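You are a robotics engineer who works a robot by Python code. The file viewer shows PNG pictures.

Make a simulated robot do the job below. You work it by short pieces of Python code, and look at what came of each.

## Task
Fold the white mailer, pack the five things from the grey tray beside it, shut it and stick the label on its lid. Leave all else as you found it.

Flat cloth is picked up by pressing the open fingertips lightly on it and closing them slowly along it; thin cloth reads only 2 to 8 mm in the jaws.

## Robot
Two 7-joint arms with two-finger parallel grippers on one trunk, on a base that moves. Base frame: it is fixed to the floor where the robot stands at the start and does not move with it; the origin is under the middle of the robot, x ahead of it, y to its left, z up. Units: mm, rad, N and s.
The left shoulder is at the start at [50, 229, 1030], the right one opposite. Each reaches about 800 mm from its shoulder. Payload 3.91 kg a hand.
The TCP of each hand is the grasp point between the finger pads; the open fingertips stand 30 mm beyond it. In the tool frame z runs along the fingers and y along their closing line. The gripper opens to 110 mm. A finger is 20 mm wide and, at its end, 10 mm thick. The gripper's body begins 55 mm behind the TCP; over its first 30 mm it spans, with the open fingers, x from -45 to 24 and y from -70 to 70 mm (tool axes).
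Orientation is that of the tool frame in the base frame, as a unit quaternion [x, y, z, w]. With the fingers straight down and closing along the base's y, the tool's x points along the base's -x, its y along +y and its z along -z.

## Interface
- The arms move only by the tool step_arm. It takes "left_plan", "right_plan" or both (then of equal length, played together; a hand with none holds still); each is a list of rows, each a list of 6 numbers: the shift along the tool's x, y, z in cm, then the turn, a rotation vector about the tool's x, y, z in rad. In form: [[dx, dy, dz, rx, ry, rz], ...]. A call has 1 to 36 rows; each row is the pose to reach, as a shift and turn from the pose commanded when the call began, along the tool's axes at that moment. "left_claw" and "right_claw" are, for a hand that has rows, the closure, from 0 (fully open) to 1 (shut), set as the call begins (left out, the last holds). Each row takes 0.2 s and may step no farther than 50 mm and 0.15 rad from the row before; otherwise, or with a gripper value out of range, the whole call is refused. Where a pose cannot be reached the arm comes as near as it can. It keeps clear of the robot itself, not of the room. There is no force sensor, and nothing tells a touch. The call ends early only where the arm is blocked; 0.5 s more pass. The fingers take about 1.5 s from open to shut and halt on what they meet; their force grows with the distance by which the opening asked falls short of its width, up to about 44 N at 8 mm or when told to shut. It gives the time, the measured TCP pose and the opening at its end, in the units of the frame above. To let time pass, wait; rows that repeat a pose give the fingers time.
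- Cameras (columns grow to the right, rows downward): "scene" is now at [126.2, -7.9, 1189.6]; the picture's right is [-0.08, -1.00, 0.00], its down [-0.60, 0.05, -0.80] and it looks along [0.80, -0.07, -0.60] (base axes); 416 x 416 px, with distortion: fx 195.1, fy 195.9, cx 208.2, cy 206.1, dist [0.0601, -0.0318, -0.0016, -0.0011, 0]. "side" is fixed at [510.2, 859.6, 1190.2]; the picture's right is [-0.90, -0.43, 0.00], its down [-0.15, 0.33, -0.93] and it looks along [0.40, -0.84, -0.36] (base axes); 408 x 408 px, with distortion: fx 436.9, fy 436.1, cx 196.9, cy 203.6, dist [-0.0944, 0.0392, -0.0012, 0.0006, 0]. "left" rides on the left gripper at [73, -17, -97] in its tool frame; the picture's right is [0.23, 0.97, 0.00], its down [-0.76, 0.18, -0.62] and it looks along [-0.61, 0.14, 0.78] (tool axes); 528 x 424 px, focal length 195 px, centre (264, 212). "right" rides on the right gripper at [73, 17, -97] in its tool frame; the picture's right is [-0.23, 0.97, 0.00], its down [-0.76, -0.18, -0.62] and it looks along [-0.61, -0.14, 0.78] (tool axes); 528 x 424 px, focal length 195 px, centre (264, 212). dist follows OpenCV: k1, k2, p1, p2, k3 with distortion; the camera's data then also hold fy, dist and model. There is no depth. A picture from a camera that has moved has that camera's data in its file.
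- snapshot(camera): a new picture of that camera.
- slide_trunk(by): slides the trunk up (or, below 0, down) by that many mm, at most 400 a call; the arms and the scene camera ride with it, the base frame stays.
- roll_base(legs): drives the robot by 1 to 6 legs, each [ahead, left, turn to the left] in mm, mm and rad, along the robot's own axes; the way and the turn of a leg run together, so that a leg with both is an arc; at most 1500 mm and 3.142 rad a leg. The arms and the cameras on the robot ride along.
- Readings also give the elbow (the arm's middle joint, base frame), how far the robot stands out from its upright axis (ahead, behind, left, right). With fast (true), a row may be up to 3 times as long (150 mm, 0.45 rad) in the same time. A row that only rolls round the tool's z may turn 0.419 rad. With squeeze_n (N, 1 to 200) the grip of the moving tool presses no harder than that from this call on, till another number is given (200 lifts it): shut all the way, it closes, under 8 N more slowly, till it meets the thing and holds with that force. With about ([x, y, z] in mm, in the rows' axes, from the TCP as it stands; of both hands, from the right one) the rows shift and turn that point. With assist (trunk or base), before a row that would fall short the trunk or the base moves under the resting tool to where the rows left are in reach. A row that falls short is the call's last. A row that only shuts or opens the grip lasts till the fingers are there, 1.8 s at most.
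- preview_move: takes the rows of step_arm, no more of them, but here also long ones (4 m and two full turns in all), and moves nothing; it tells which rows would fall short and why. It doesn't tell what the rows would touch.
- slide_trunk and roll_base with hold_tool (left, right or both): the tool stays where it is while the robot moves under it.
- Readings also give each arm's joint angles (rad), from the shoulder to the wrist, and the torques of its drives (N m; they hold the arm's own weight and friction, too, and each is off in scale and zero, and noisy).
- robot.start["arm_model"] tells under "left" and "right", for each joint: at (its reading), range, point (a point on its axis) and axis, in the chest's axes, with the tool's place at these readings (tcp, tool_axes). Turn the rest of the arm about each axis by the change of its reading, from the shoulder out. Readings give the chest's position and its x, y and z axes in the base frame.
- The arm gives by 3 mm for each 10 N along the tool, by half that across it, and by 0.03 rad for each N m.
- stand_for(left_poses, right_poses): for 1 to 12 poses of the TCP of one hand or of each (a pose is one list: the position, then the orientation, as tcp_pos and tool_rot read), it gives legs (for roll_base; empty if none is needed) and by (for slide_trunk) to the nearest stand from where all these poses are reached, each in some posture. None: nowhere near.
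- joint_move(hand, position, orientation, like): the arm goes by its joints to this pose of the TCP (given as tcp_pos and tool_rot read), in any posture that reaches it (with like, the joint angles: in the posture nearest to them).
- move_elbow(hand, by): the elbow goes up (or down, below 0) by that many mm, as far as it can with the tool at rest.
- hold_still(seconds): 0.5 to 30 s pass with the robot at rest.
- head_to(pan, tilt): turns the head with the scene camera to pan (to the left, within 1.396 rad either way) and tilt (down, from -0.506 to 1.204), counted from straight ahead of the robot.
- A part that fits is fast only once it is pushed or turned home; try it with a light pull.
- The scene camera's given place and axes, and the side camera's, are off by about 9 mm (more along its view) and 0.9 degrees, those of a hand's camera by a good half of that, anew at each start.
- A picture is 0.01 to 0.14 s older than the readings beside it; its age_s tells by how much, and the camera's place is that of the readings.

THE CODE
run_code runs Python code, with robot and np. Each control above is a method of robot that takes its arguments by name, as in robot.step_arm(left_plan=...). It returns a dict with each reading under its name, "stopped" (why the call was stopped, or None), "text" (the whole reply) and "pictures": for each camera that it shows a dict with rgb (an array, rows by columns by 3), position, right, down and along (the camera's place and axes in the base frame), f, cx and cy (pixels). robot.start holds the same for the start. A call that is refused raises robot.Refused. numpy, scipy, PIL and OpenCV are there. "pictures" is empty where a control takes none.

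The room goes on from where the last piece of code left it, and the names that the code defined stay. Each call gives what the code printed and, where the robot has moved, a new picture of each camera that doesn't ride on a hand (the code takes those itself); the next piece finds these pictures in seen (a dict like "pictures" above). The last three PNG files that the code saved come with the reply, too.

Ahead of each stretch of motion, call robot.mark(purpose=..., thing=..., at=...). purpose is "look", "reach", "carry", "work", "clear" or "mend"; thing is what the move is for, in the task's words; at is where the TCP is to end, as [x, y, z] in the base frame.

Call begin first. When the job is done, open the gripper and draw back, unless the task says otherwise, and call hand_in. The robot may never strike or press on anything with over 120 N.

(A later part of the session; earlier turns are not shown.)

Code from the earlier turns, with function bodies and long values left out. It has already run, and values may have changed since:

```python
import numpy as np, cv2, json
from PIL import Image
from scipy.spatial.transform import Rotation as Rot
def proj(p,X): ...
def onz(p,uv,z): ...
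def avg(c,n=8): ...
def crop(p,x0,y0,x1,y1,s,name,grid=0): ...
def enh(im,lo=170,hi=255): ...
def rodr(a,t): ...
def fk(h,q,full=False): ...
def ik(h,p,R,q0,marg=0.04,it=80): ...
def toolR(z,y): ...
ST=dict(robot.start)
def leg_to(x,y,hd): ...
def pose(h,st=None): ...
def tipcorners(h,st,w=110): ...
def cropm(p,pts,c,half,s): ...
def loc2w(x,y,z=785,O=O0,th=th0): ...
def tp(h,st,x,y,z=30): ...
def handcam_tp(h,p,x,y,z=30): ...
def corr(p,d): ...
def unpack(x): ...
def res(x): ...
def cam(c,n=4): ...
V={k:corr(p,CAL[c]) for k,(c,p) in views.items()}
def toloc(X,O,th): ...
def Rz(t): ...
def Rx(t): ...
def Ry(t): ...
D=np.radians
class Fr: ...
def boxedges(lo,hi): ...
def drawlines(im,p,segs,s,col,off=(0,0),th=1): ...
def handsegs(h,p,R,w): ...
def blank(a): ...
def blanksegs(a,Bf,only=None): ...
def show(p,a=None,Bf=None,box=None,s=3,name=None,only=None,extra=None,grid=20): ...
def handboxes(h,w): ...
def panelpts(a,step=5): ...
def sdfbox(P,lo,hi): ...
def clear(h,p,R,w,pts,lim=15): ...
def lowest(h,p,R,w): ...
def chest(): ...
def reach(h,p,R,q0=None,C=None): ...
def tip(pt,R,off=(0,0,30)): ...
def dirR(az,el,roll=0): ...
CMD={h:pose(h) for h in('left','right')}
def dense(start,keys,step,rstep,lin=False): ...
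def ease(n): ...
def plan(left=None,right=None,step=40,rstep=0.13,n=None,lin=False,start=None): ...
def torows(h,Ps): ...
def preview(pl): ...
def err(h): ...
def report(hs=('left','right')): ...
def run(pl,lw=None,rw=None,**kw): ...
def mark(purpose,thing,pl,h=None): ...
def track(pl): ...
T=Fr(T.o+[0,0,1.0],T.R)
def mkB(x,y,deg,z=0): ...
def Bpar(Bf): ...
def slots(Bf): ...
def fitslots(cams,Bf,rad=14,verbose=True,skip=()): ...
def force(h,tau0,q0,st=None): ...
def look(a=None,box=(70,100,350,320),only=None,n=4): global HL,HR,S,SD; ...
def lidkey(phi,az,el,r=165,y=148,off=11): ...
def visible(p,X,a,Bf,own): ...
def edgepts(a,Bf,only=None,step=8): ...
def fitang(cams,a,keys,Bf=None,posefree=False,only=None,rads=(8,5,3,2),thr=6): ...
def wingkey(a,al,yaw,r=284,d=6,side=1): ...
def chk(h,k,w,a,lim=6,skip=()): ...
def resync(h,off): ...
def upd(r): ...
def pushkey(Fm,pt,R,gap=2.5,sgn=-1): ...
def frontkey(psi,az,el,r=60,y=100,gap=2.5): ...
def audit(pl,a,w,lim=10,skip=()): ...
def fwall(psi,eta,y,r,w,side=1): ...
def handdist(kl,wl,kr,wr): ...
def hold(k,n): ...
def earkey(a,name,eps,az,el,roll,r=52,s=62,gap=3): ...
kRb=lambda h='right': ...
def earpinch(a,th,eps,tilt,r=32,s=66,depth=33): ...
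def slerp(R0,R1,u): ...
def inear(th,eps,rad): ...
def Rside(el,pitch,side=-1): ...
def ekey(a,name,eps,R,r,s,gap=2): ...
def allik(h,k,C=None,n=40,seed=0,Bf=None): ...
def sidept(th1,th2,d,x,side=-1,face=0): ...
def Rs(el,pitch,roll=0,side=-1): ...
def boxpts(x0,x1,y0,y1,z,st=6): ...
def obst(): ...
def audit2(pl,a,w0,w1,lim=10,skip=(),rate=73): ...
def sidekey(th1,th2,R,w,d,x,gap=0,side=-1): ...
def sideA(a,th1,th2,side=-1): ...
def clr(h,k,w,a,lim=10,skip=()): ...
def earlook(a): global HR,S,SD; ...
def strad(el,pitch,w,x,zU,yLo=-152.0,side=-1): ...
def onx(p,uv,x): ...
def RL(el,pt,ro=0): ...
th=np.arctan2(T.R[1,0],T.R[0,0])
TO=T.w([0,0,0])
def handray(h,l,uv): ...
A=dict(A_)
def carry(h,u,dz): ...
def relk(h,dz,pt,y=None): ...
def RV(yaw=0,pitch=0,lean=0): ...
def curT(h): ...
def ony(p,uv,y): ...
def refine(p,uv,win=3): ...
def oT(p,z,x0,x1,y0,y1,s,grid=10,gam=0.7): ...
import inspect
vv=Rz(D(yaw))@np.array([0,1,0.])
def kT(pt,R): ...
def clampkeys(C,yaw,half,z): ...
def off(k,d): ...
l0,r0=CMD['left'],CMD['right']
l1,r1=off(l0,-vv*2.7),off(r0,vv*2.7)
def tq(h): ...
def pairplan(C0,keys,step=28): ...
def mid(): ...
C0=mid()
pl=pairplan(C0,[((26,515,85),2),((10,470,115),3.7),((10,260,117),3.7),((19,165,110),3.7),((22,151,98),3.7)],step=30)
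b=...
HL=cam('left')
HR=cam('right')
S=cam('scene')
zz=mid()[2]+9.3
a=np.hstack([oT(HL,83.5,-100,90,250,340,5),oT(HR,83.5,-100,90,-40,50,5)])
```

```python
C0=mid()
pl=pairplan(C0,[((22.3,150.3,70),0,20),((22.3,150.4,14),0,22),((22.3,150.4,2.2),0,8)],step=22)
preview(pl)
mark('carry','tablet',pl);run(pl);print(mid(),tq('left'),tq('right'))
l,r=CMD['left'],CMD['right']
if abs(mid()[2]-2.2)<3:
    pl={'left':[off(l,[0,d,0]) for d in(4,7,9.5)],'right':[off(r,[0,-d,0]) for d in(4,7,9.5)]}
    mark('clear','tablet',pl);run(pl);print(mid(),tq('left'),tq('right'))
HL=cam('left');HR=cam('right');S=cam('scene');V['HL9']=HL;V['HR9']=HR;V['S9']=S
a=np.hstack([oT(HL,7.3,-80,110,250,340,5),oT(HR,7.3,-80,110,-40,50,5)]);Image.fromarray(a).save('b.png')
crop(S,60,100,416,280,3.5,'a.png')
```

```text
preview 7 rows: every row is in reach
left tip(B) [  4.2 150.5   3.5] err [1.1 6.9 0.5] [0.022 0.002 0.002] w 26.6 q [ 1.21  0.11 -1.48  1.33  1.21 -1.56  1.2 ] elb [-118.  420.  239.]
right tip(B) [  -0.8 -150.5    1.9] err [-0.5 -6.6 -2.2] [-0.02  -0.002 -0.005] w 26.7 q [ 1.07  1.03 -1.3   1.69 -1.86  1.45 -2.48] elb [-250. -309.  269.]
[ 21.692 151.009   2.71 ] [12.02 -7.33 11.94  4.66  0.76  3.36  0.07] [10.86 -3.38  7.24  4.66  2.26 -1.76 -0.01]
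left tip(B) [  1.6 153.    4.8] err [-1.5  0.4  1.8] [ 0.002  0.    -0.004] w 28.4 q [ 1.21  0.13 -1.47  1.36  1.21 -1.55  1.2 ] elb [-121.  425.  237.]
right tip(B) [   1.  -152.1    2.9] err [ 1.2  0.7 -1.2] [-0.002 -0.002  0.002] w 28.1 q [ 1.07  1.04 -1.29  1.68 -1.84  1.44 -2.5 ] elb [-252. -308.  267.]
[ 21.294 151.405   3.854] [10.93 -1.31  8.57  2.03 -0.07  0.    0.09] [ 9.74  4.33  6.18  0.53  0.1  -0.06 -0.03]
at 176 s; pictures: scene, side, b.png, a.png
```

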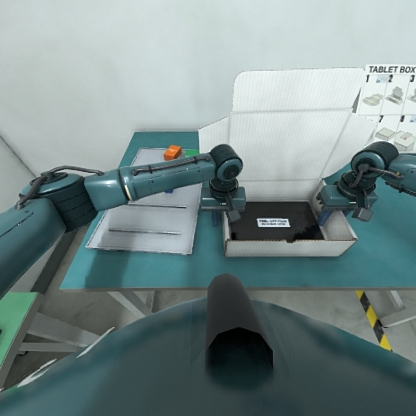

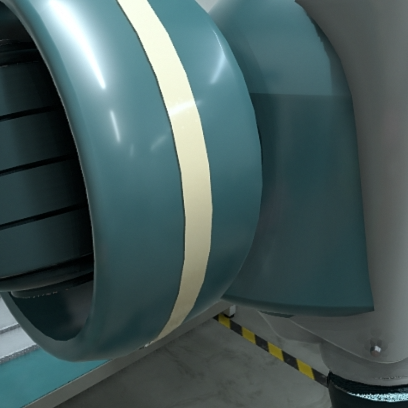

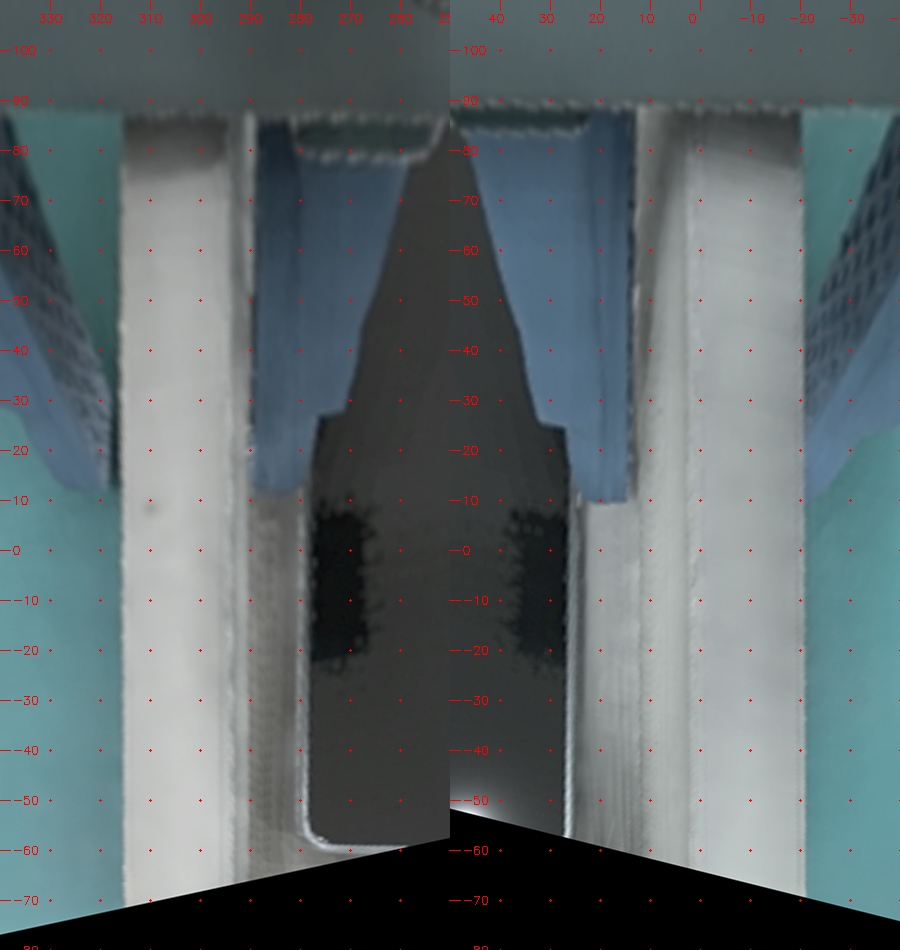

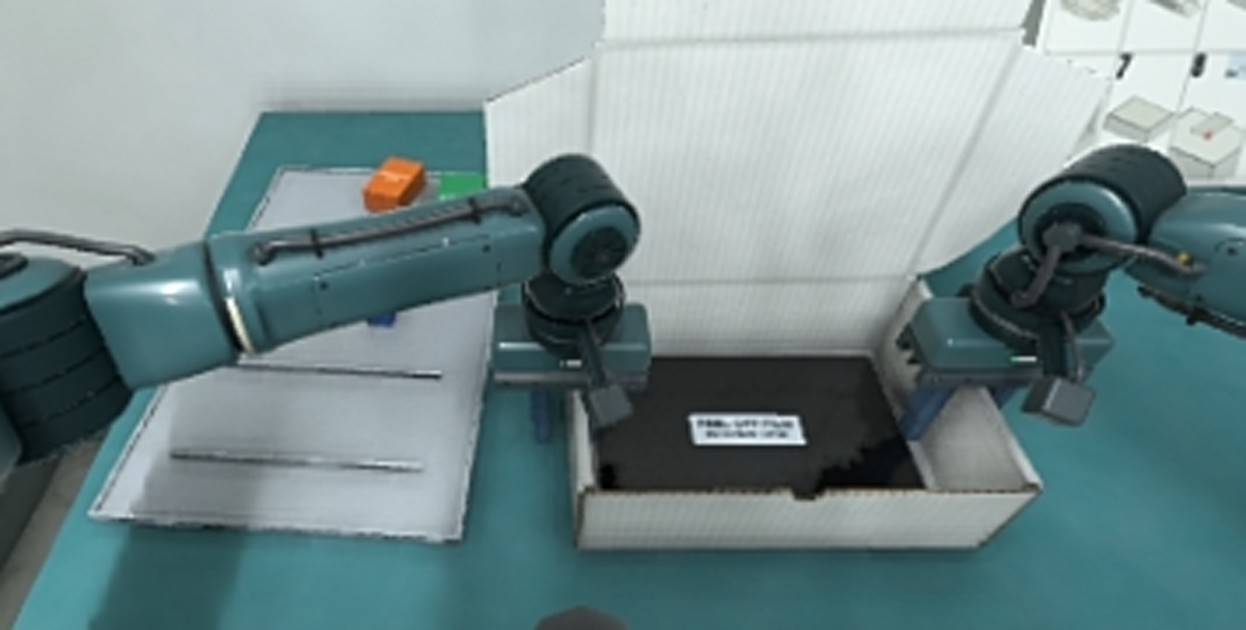

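```python
print({k:v for k,v in ST.items() if 'joint' not in k and 'torque' not in k and k not in('text','pictures')})
for k,p in V.items():
    if isinstance(p,dict): print(k,T.l(p['position']).round(), proj(p,T.w(np.array([300,480,10.]))).round())
S9=V['S9']
crop(S9,140,130,215,200,12,'a.png',5)
crop(seen['scene'] if False else V['S3'],110,130,215,200,10,'b.png',5)
```

```text
{'stopped': None, 'time': 176.3, 'left_tcp_pos': [951.4, 327.7, 817.4], 'left_tool_rot': [0.196, 0.981, 0.001, 0.0], 'left_width': 28.4, 'left_elbow': [937.8, 626.0, 1019.3], 'right_tcp_pos': [838.7, 44.3, 815.5], 'right_tool_rot': [0.193, 0.981, -0.001, 0.001], 'right_width': 28.1, 'right_elbow': [546.2, -7.9, 1049.9], 'trunk travel left (down, up)': [-350.0, 153.0], 'robot x, y, heading': [530.6, 517.4, -0.369], 'stands out': [506.0, 295.0, 310.0, 554.0], 'chest position': [530.8, 517.8, 1129.7], 'chest axes': [[0.9324, -0.3614, -0.0001], [0.3614, 0.9324, 0.0001], [0.0001, -0.0001, 1.0]], 'head pan, tilt': [0.0, 0.848], 'arm_model': {'left': {'at': [1.69838, 0.87912, -1.20131, 1.76662, 1.75685, -2.0101, 0.94527], 'range': [[-1.15192, 2.96706], [-0.40143, 2.56563], [-2.56563, 2.56563], [0.03491, 2.51327], [-2.86234, 2.86234], [-2.00713, 2.00713], [-3.00197, 3.00197]], 'point': [[50.0, 164.6, 0.0], [50.0, 229.0, 0.0], [108.8, 300.6, 7.5], [259.4, 455.9, 34.1], [325.4, 398.3, 78.3], [433.6, 248.7, 165.0], [433.6, 248.7, 110.0]], 'axis': [[0.0, -1.0, 0.0], [-0.1272, 0.0, 0.9919], [-0.6326, -0.7702, -0.0811], [0.3945, -0.2304, -0.8895], [-0.5307, 0.7332, -0.4252], [-0.8102, -0.5862, 0.0004], [0.0003, 0.0002, 1.0]], 'slides': [False, False, False, False, False, False, False], 'tcp': [433.6, 248.7, -25.0], 'tool_axes': [[-1.0, -0.0008, 0.0003], [-0.0008, 1.0, -0.0002], [-0.0003, -0.0002, -1.0]]}, 'right':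 {'at': [1.6626, 0.58486, -1.13761, 1.8586, -1.34251, 2.00765, -1.79978], 'range': [[-1.15192, 2.96706], [-0.40143, 2.56563], [-2.56563, 2.56563], [0.03491, 2.51327], [-2.86234, 2.86234], [-2.00713, 2.00713], [-3.00197, 3.00197]], 'point': [[50.0, -164.6, 0.0], [50.0, -229.0, 0.0], [127.2, -280.3, 7.1], [316.6, -385.0, 33.0], [354.9, -306.6, 77.7], [396.9, -126.6, 164.0], [396.9, -126.6, 109.0]], 'axis': [[0.0, -1.0, 0.0], [0.0918, 0.0, -0.9958], [0.8303, -0.5521, 0.0765], [-0.314, -0.35, 0.8825], [0.2058, 0.8824, 0.4232], [-0.9739, 0.2271, 0.0], [0.0, 0.0001, -1.0]], 'slides': [False, False, False, False, False, False, False], 'tcp': [396.9, -126.6, -26.0], 'tool_axes': [[-1.0, 0.0002, 0.0], [0.0002, 1.0, 0.0001], [0.0, 0.0001, -1.0]]}}}
S0 [-618. -304.  400.] [[124. 142.]]
S1 [-400.    2.  480.] [[ 93. 152.]]
D0 [-577.  632.  404.] [[-50. 252.]]
HL1 [-155.  230.  421.] [[308. 253.]]
HR1 [-188. -117.  411.] [[523. 216.]]
BL [-127.  282.  158.] [[310. 309.]]
BR [-108.   20.  146.] [[590. 267.]]
HL2 [-118.  324.  252.] [[302. 294.]]
S2 [-422.    1.  479.] [[ 94. 149.]]
Sleft [-490.  101.  510.] [[387. 234.]]
S3 [-318.  332.  480.] [[173. 164.]]
HL3 [-17. 658. 253.] [[142. 251.]]
HR3 [-31. 395. 239.] [[361. 257.]]
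HL4 [-12. 667. 155.] [[105. 300.]]
HR4 [-31. 388. 147.] [[393. 307.]]
S4 [-318.  332.  479.] [[173. 164.]]
HL5 [-10. 668. 135.] [[ 95. 313.]]
HR5 [-28. 388. 126.] [[401. 322.]]
HL6 [-13. 664. 136.] [[ 96. 315.]]
HR6 [-30. 394. 125.] [[399. 323.]]
HL7 [-12. 662. 159.] [[106. 299.]]
HR7 [-25. 396. 148.] [[392. 307.]]
HL8 [-43. 283. 226.] [[317. 288.]]
HR8 [-42.  18. 217.] [[629. 241.]]
HL9 [-46. 291. 133.] [[330. 341.]]
HR9 [-42.  15. 123.] [[724. 297.]]
S9 [-318.  332.  479.] [[173. 164.]]
at 176 s; pictures: a.png, b.png
```

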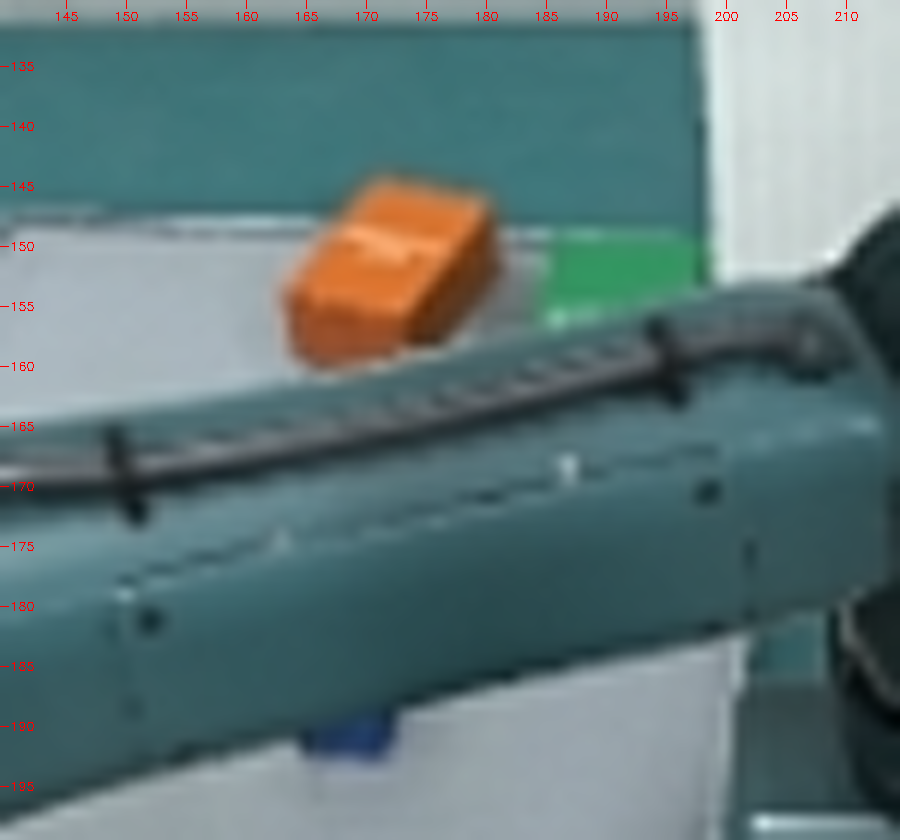

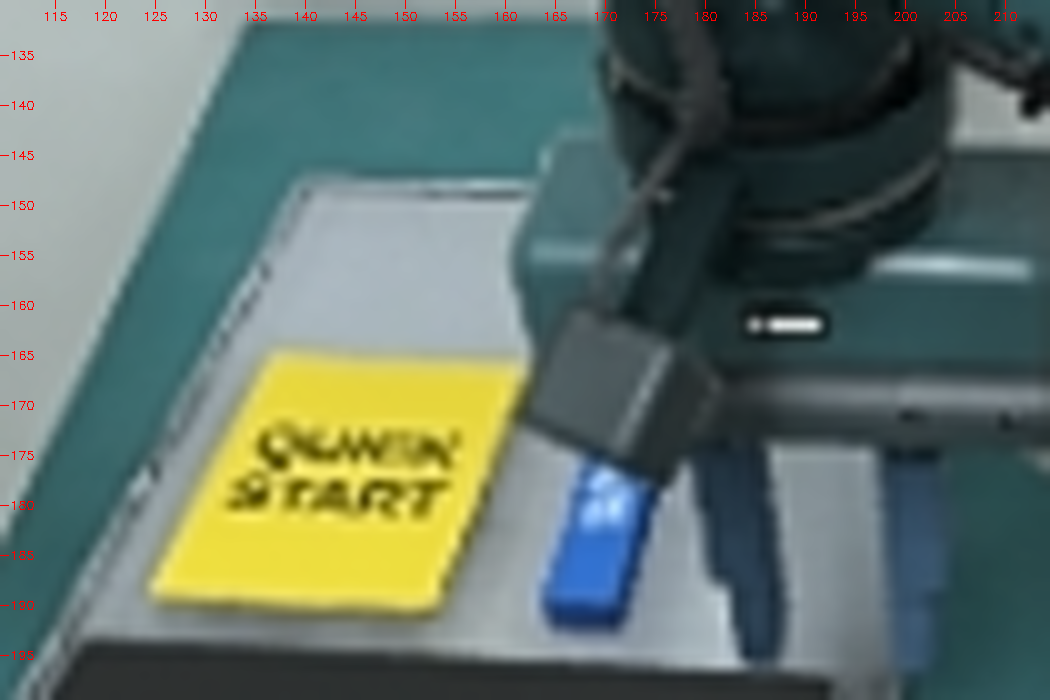

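```python
ims=[oT(V['S4'],9.4,130,430,370,670,2,20),oT(V['HL1'],9.4,130,430,370,670,2,20),oT(V['HL2'],9.4,130,430,370,670,2,20),oT(V['Sleft'],9.4,130,430,370,670,2,20)]
Image.fromarray(np.vstack([np.hstack(ims[:2]),np.hstack(ims[2:])])).save('a.png')
ims=[oT(V['HL3'],9.4,130,230,450,650,4,10),oT(V['HR3'],9.4,130,230,450,650,4,10),oT(V['S4'],9.4,130,230,450,650,4,10)]
Image.fromarray(np.vstack(ims)).save('b.png')
for uv in [(163.3,154),(173,155.7),(180.3,146.2),(171,144.4)]: print([T.l(onz(V['S9'],uv,TO[2]+z)[0]).round() for z in(25,30)])
for uv in [(164.3,159.3),(173.8,160.7),(181,151.3)]: print(T.l(onz(V['S9'],uv,TO[2]+0)[0]).round())
```

```text
[array([343., 520.,  25.]), array([336., 518.,  30.])]
[array([331., 480.,  25.]), array([324., 478.,  30.])]
[array([396., 457.,  25.]), array([388., 456.,  30.])]
[array([410., 497.,  25.]), array([402., 496.,  30.])]
[343. 521.   0.]
[333. 481.   0.]
[397. 458.   0.]
at 176 s; pictures: a.png, b.png
```

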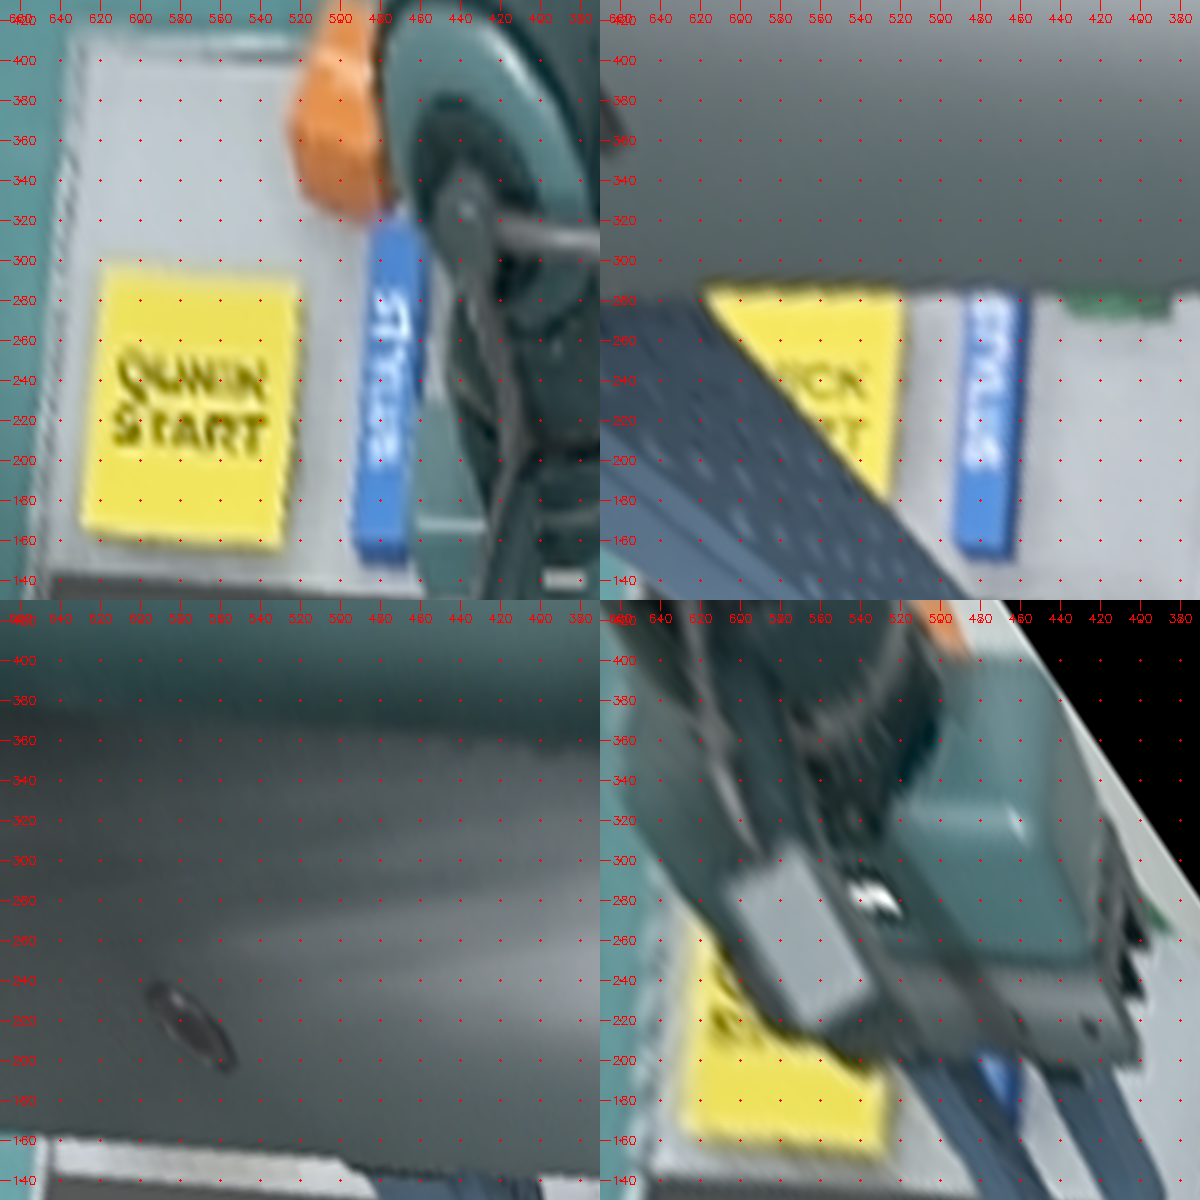

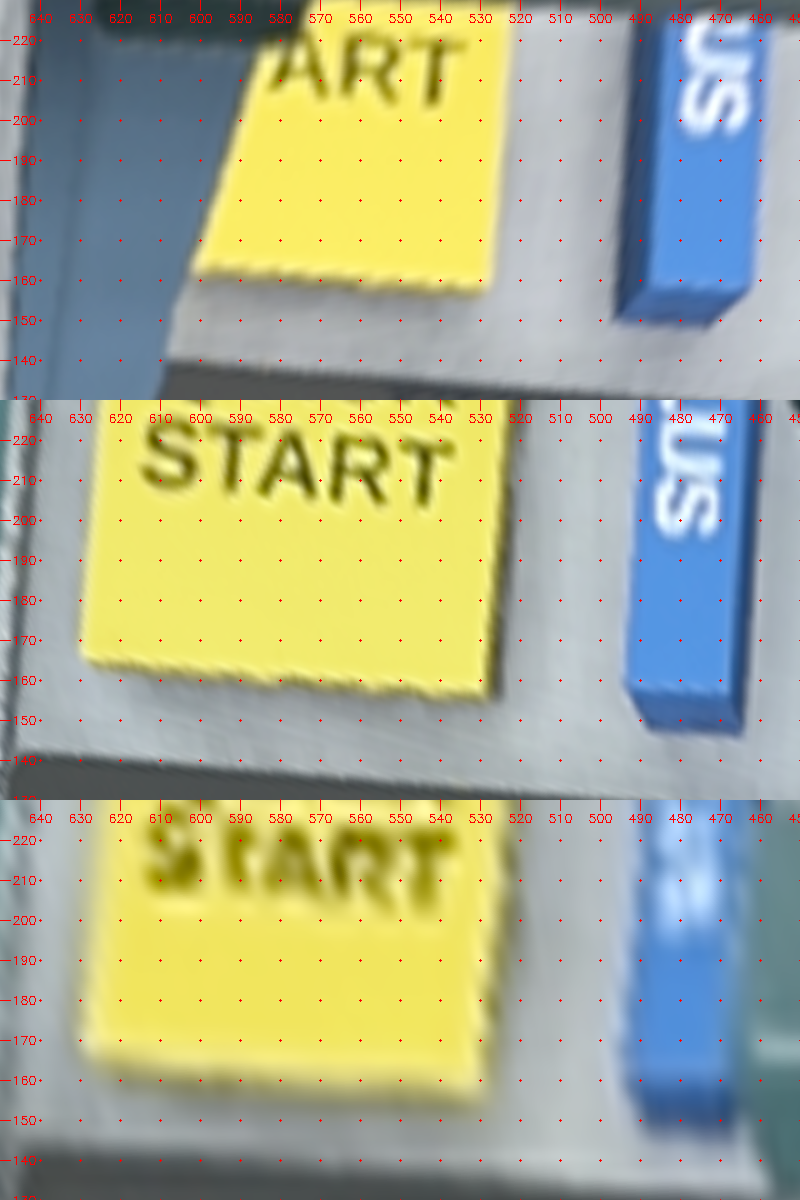

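```python
l,r=CMD['left'],CMD['right']
pl=plan([off(l,[0,-0.3,12])+(14,),off(l,[0,-5,40]),off(l,[-4,-5,112])],[off(r,[0,0,12])+(14,),off(r,[0,5,40]),off(r,[-4,5,112])],step=36)
mark('clear','tablet',pl);run(pl)
def pq(k): return [float(v) for v in np.r_[k[0],Rot.from_matrix(k[1]).as_quat()]]
poses=[kT((227.5,574,3),RV(-4.3,0)),kT((233,474,3),RV(-3,0)),kT((325,408,4),RV(-3,10)),kT((370,488,6),RV(-19,14)),kT((24,211,12),RV(0,0)),kT((24,80,12),RV(0,10))]
r=robot.stand_for(left_poses=[pq(k) for k in poses]);print(r['text'])
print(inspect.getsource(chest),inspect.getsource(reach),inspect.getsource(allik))
print('HEAD' in globals(), ST['robot x, y, heading'],th)
```

```text
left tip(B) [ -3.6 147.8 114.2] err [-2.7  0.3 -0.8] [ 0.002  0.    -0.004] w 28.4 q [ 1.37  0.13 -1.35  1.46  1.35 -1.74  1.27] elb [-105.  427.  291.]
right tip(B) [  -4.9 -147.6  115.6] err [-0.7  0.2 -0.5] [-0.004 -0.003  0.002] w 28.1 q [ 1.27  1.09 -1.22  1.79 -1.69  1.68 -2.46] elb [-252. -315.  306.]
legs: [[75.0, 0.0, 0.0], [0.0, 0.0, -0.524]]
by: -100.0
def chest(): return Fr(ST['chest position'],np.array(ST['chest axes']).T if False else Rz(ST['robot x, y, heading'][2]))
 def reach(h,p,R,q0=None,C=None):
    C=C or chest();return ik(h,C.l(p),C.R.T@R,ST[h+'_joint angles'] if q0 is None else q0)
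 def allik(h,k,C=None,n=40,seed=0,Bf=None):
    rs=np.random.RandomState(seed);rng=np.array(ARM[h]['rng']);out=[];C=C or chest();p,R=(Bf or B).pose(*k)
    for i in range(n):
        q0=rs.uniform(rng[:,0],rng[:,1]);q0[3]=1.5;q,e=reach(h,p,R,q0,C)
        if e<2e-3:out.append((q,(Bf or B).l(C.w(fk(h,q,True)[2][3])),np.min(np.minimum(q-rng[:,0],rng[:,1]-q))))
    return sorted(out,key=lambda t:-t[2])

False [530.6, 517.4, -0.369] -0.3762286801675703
at 178 s; pictures: scene, side
```

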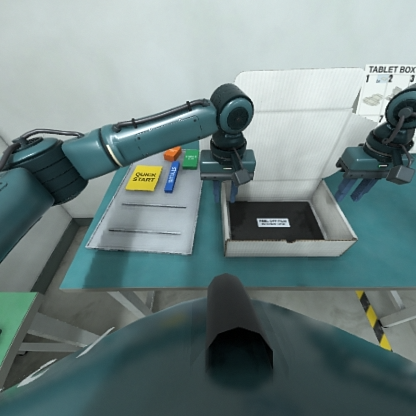

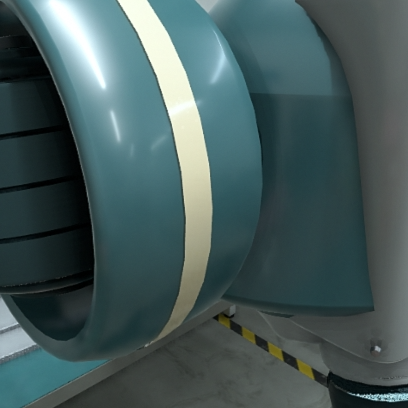

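```python
S=cam('scene',6);V['S10']=S
ims=[oT(S,z,130,430,360,660,2,20) for z in(15,25)]
Image.fromarray(np.hstack(ims)).save('a.png')
crop(S,155,135,210,200,14,'b.png',5)
def chestT(x,y,hdeg,dz=0):
    p=T.w(np.array([x,y,0.]));p[2]=ST['chest position'][2]+dz
    return Fr(p,Rz(th+D(hdeg)))
Cc=chestT(-412,335,-42)
q=np.array(ST['left_joint angles'])
for k in [CMD['left'],kT((40,450,130),RV(0,0))]+poses[:4]+[kT((40,470,130),RV(0,10))]+poses[4:]:
    q,e=reach('left',k[0],k[1],q,Cc);J=fk('left',q,True)[2]
    print(T.l(k[0]).round(),q.round(2),round(e,4),'elbow',T.l(Cc.w(J[3])).round(),'sh-wr',np.linalg.norm(np.array(J[5])-np.array(J[1])).round())
```

```text
[ 19. 298. 145.] [ 1.16  1.18 -1.16  2.26  1.47 -1.69  1.76] 0.0003 elbow [ 60. 594. 301.] sh-wr 297.0
[ 40. 450. 160.] [ 1.09  1.83 -1.14  2.39  1.62 -1.45  1.31] 0.0 elbow [-57. 733. 384.] sh-wr 262.0
[227. 574.  33.] [ 0.97  1.64 -1.42  1.48  1.65 -1.13  0.49] 0.0 elbow [-13. 702. 350.] sh-wr 477.0
[233. 474.  33.] [ 1.02  1.45 -1.35  1.51  1.52 -1.24  0.75] 0.0 elbow [ 21. 664. 320.] sh-wr 471.0
[320. 408.  34.] [ 1.1   1.17 -1.3   1.19  1.34 -1.22  0.72] 0.0 elbow [ 58. 593. 288.] sh-wr 528.0
[363. 490.  35.] [ 1.05  1.24 -1.26  0.98  1.51 -1.08  0.13] 0.0005 elbow [ 49. 614. 293.] sh-wr 557.0
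[ 35. 470. 160.] [ 1.02  1.97 -1.14  2.47  1.49 -1.32  1.31] 0.0414 elbow [-88. 745. 408.] sh-wr 238.0
[ 24. 211.  42.] [ 0.94  0.83 -1.18  1.95  1.16 -1.63  1.75] 0.0009 elbow [ 61. 509. 223.] sh-wr 376.0
[19. 80. 42.] [ 1.08  0.41 -1.28  1.58  0.95 -1.69  1.8 ] 0.0001 elbow [ 42. 375. 215.] sh-wr 459.0
at 178 s; pictures: a.png, b.png
```

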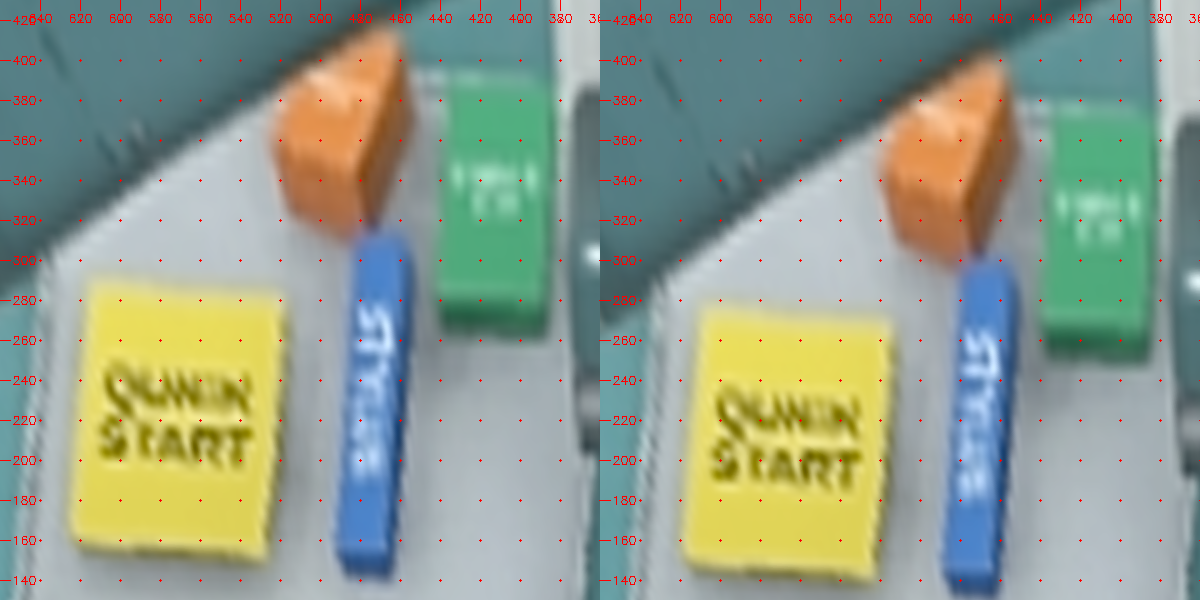

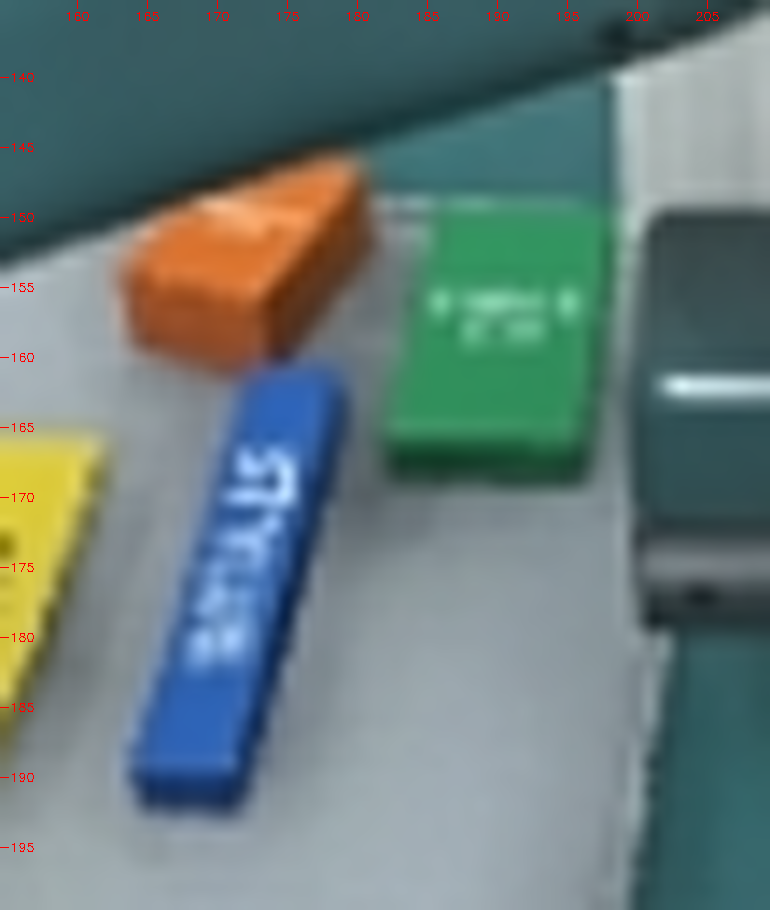

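```python
g=T.w(np.array([-425,325,0.]));leg=leg_to(g[0],g[1],th+D(-36));print(leg)
k=kT((227.5,574,3),RV(-4.3,0))
robot.mark(purpose='reach',thing='quick start leaflet',at=[round(float(v),1) for v in k[0]])
r=upd(robot.roll_base(legs=[leg],hold_tool='left'));print(r['text'][:300],r['stopped'])
for h in('left','right'):CMD[h]=pose(h)
report();X,Y,H=ST['robot x, y, heading'];print(T.l(np.array([X,Y,0.]))[:2].round(),np.degrees(H-th),ST['chest position'])
```

```text
[14.221889917945244, 3.7997608440288815, -0.6355472108855289]
time: 183.2
left_tcp_pos: [946.9, 329.9, 926.6]
left_tool_rot: [0.191, 0.982, 0.001, 0.002]
left_width: 28.4
left_joint angles: [1.218, 1.058, -1.21, 2.162, 1.456, -1.709, 1.676]
left_joint torques: [7.54, 0.78, 8.17, 0.58, -0.02, 0.07, 0.03]
left_elbow: [1074.3, 602.9, 1074.8]
right_tcp_pos: [518.3 None
left tip(B) [ -3.3 153.4 114. ] err [0. 0. 0.] [0. 0. 0.] w 28.4 q [ 1.22  1.06 -1.21  2.16  1.46 -1.71  1.68] elb [ 15. 454. 292.]
right tip(B) [-264.4 -352.6  114.9] err [0. 0. 0.] [0. 0. 0.] w 28.1 q [ 1.27  1.09 -1.22  1.79 -1.69  1.68 -2.46] elb [-565. -347.  307.]
[-424.  324.] -35.45298511013784 [544.1, 513.1, 1129.0]
at 183 s; pictures: scene, side
```

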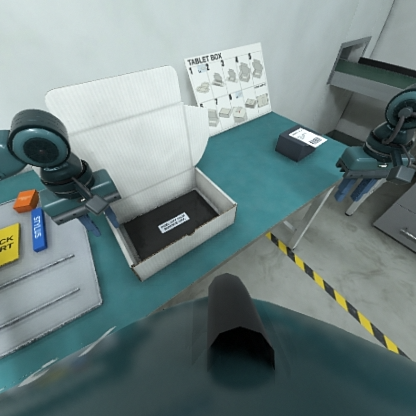

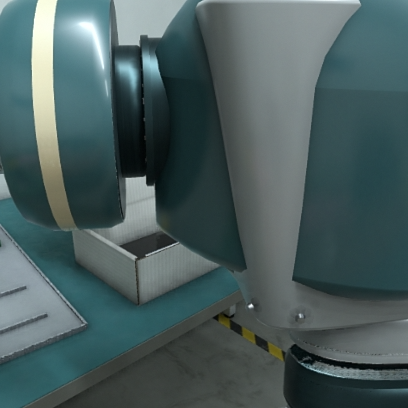

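```python
pl=plan([kT((32,430,108),RV(-1,0)),kT((130,535,85),RV(-3,0)),kT((222,572,50),RV(-4.3,0)),kT((227.5,574,30),RV(-4.3,0))],step=42)
preview(pl);audit2(pl,A,28,110,lim=15)
mark('reach','quick start leaflet',pl);run(pl,lw=110)
HL=cam('left');V['HL11']=HL
oTa=oT(HL,9.4,130,330,440,680,4,10);Image.fromarray(oTa).save('b.png')
Image.fromarray(cv2.resize(HL['rgb'],None,fx=2,fy=2,interpolation=cv2.INTER_CUBIC)).save('hands.png')
p,R=pose('left');print(T.l(p+30*R[:,2]))
```

```text
preview 11 rows: every row is in reach
left tip(B) [207.8 424.6  29.6] err [ 0.2  1.7 -0.4] [-0.004 -0.003 -0.   ] w 110.0 q [ 0.97  1.45 -1.2   1.37  1.55 -1.33  0.45] elb [-55. 554. 317.]
[227.823 575.634  29.604]
at 186 s; pictures: scene, side, b.png, hands.png
```

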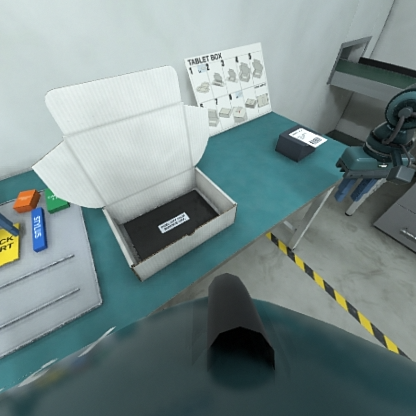

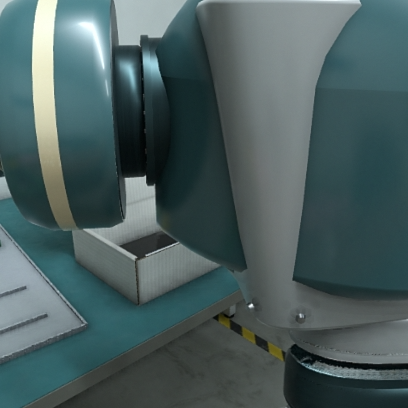

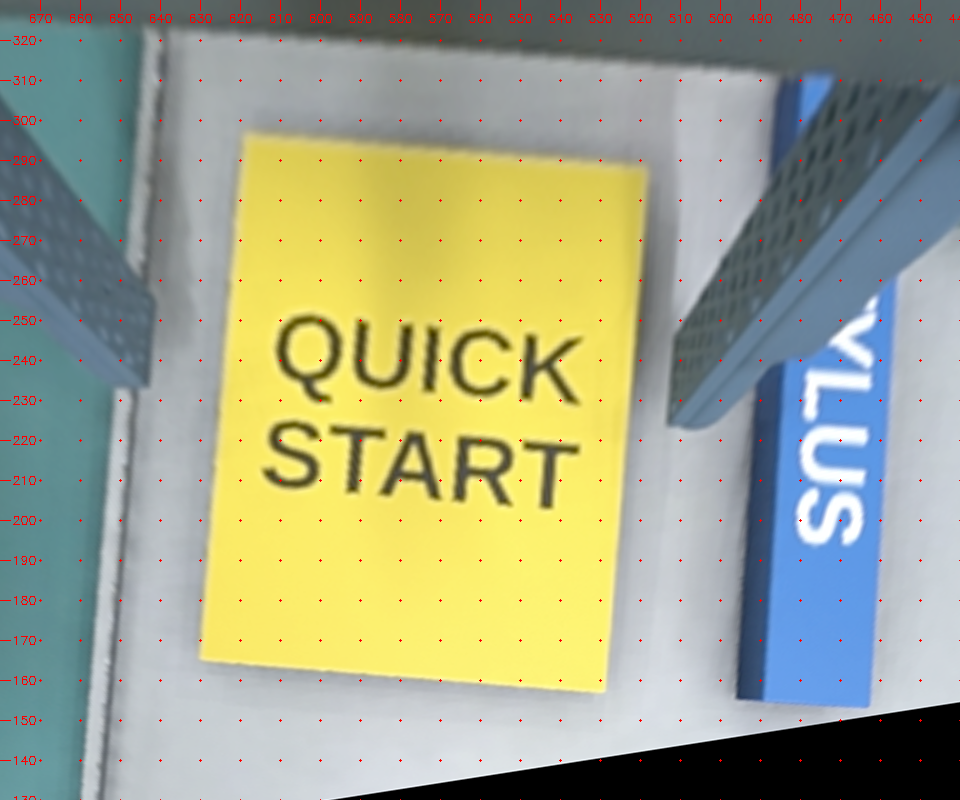

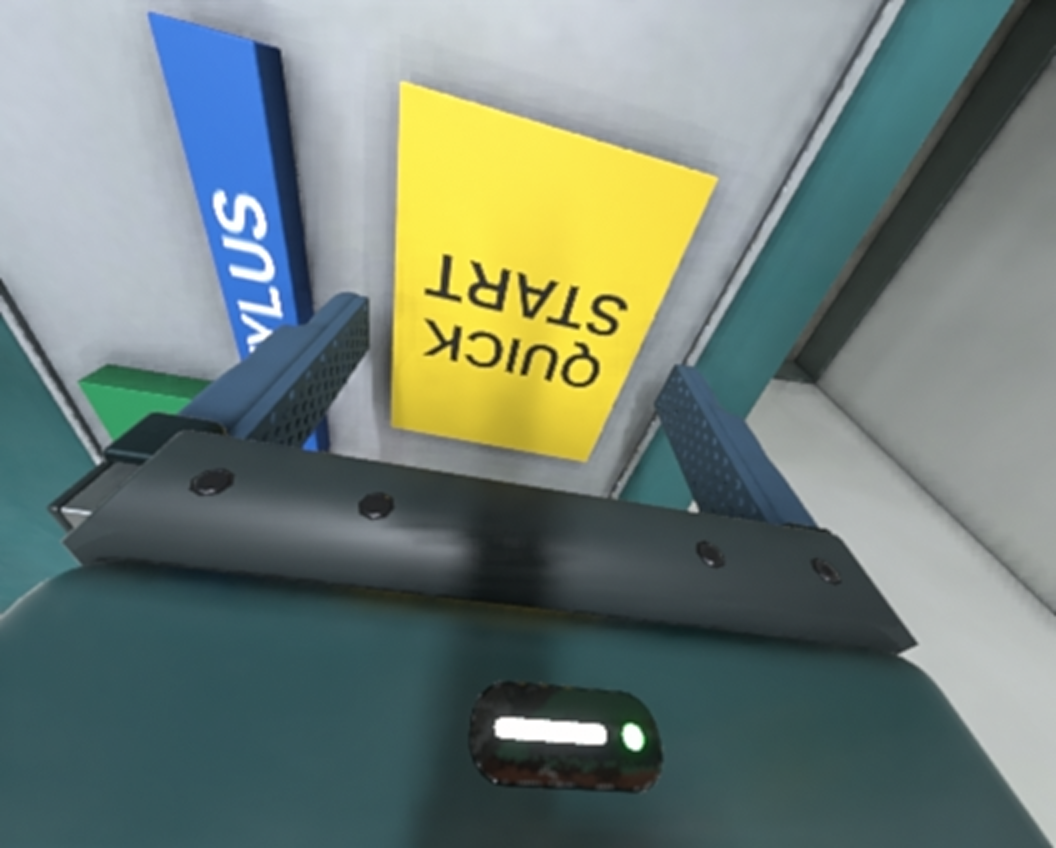

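```python
def grip(h,w=0,sq=None):
    kw={} if sq is None else {'squeeze_n':sq}
    return run({h:[CMD[h]]},**{h[0]+'w':w},**kw)
pl=plan([kT((226.8,573.2,3.6),RV(-4.7,0))],step=12)
mark('reach','quick start leaflet',pl);run(pl)
e=err('left')[0]
if abs(e[2])<2:
    grip('left',0,8)
HL=cam('left');V['HL12']=HL
Image.fromarray(oT(HL,9.4,130,330,440,680,4,10)).save('b.png')
```

```text
left tip(B) [208.1 422.4   2.8] err [ 1.3  0.2 -0.8] [-0.002 -0.    -0.004] w 110.0 q [ 0.92  1.42 -1.22  1.34  1.55 -1.26  0.44] elb [-49. 550. 312.]
left tip(B) [207.5 422.5   2.5] err [ 0.7  0.4 -1.1] [-0.004 -0.001 -0.002] w 99.6 q [ 0.92  1.42 -1.22  1.34  1.55 -1.26  0.44] elb [-49. 550. 312.]
at 188 s; pictures: scene, side, b.png
```

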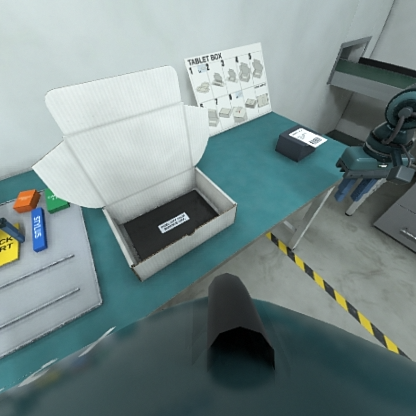

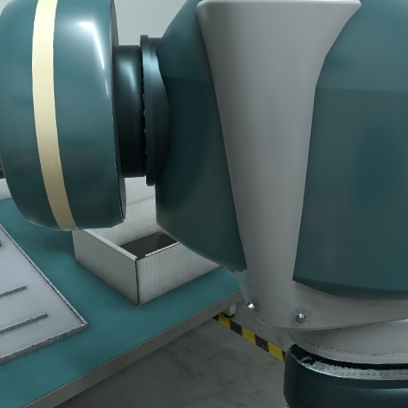

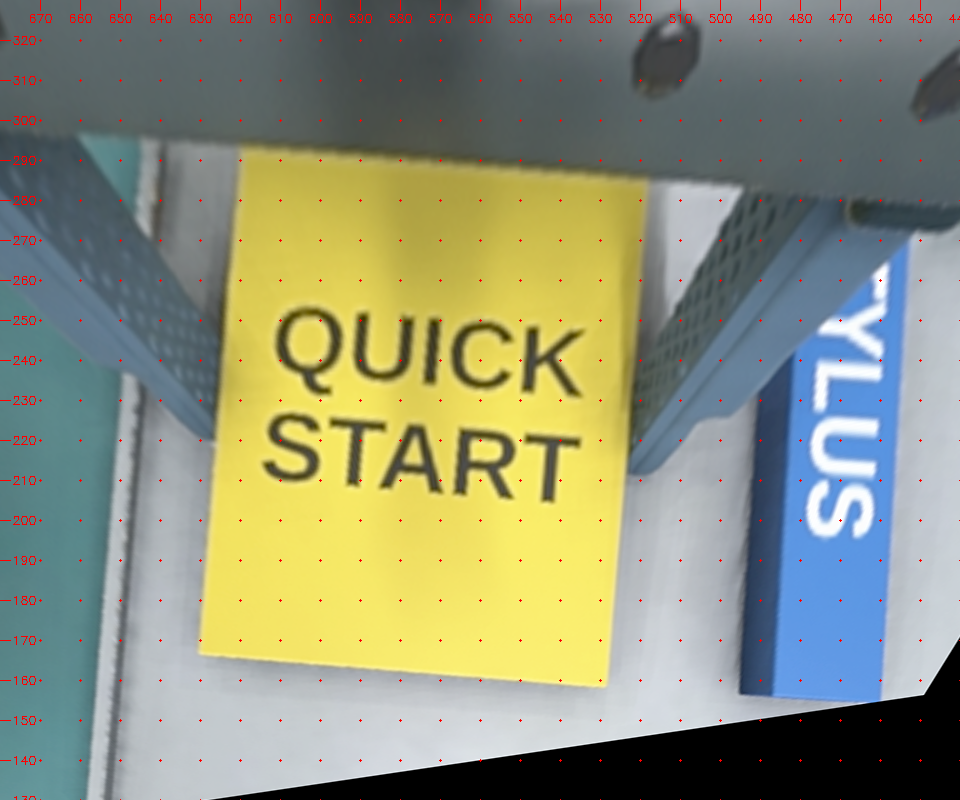

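```python
pl=plan([kT((222,572,35),RV(-4.7,0))+(25,),kT((120,530,85),RV(-3,0)),kT((28,455,108),RV(0,0)),kT((15,360,114),RV(0,0)),kT((18,250,112),RV(0,0)),kT((23,204,85),RV(0,0))+(32,),kT((24,202,25),RV(0,0))+(30,),kT((24,202,9.6),RV(0,0))+(14,)],step=42)
preview(pl);audit2(pl,A,100,100,lim=8)
mark('carry','quick start leaflet',pl);run(pl)
HL=cam('left');V['HL13']=HL
Image.fromarray(oT(HL,15,-90,130,60,320,4,10)).save('b.png')
```

```text
preview 19 rows: every row is in reach
left tip(B) [ 5.1 51.2 10.1] err [1.1 0.2 0.5] [-0.     0.    -0.004] w 99.6 q [ 1.09  0.69 -1.33  1.79  1.2  -1.58  1.67] elb [ 18. 351. 238.]
at 192 s; pictures: scene, side, b.png
```

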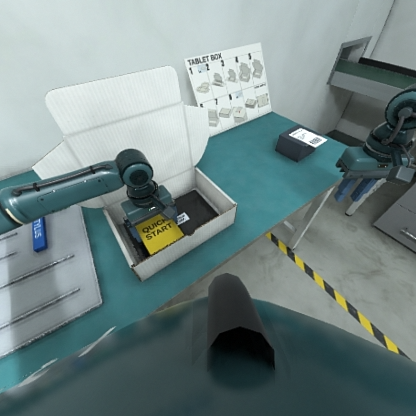

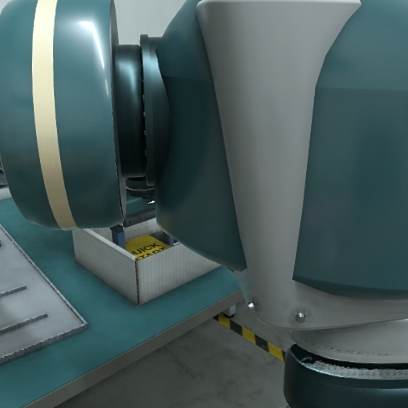

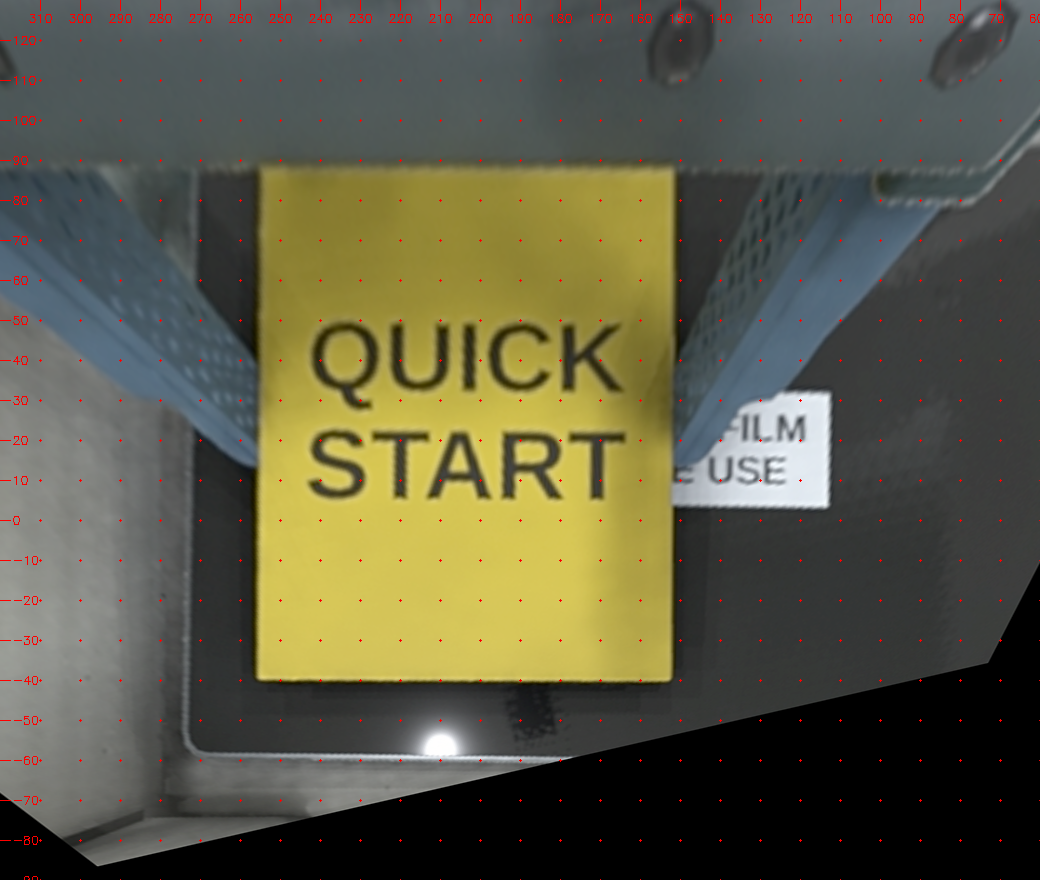

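```python
pl=plan([kT((23,202,60),RV(0,0)),kT((20,215,105),RV(0,0)),kT((18,300,114),RV(0,0)),kT((30,430,108),RV(0,0))],step=42)
pl={'left':hold(CMD['left'],2)+pl['left']}
mark('clear','quick start leaflet',pl);run(pl,lw=110,squeeze_n=200)
S=cam('scene');crop(S,90,150,250,290,6,'a.png')
pl=plan([kT((110,470,85),RV(-1.5,0)),kT((220,474.8,48),RV(-3,0)),kT((233.5,474.3,22),RV(-3,0))+(28,),kT((233.5,474.3,4.5),RV(-3,0))+(14,)],step=42)
preview(pl);audit2(pl,A,110,50,lim=12)
mark('reach','stylus box',pl);run(pl,lw=50)
HL=cam('left');V['HL14']=HL
Image.fromarray(oT(HL,15,130,330,370,560,4,10)).save('b.png')
```

```text
left tip(B) [ 12.2 279.2 107.6] err [ 2.2  0.3 -0.4] [-0.004 -0.001  0.004] w 109.5 q [ 1.06  1.54 -1.12  2.29  1.52 -1.53  1.36] elb [-71. 568. 345.]
preview 9 rows: every row is in reach
left tip(B) [214.8 324.5   4.8] err [1.3 1.2 0.3] [-0.002 -0.     0.004] w 50.3 q [ 1.06  1.24 -1.27  1.36  1.45 -1.35  0.68] elb [-21. 506. 290.]
at 198 s; pictures: scene, side, a.png, b.png
```

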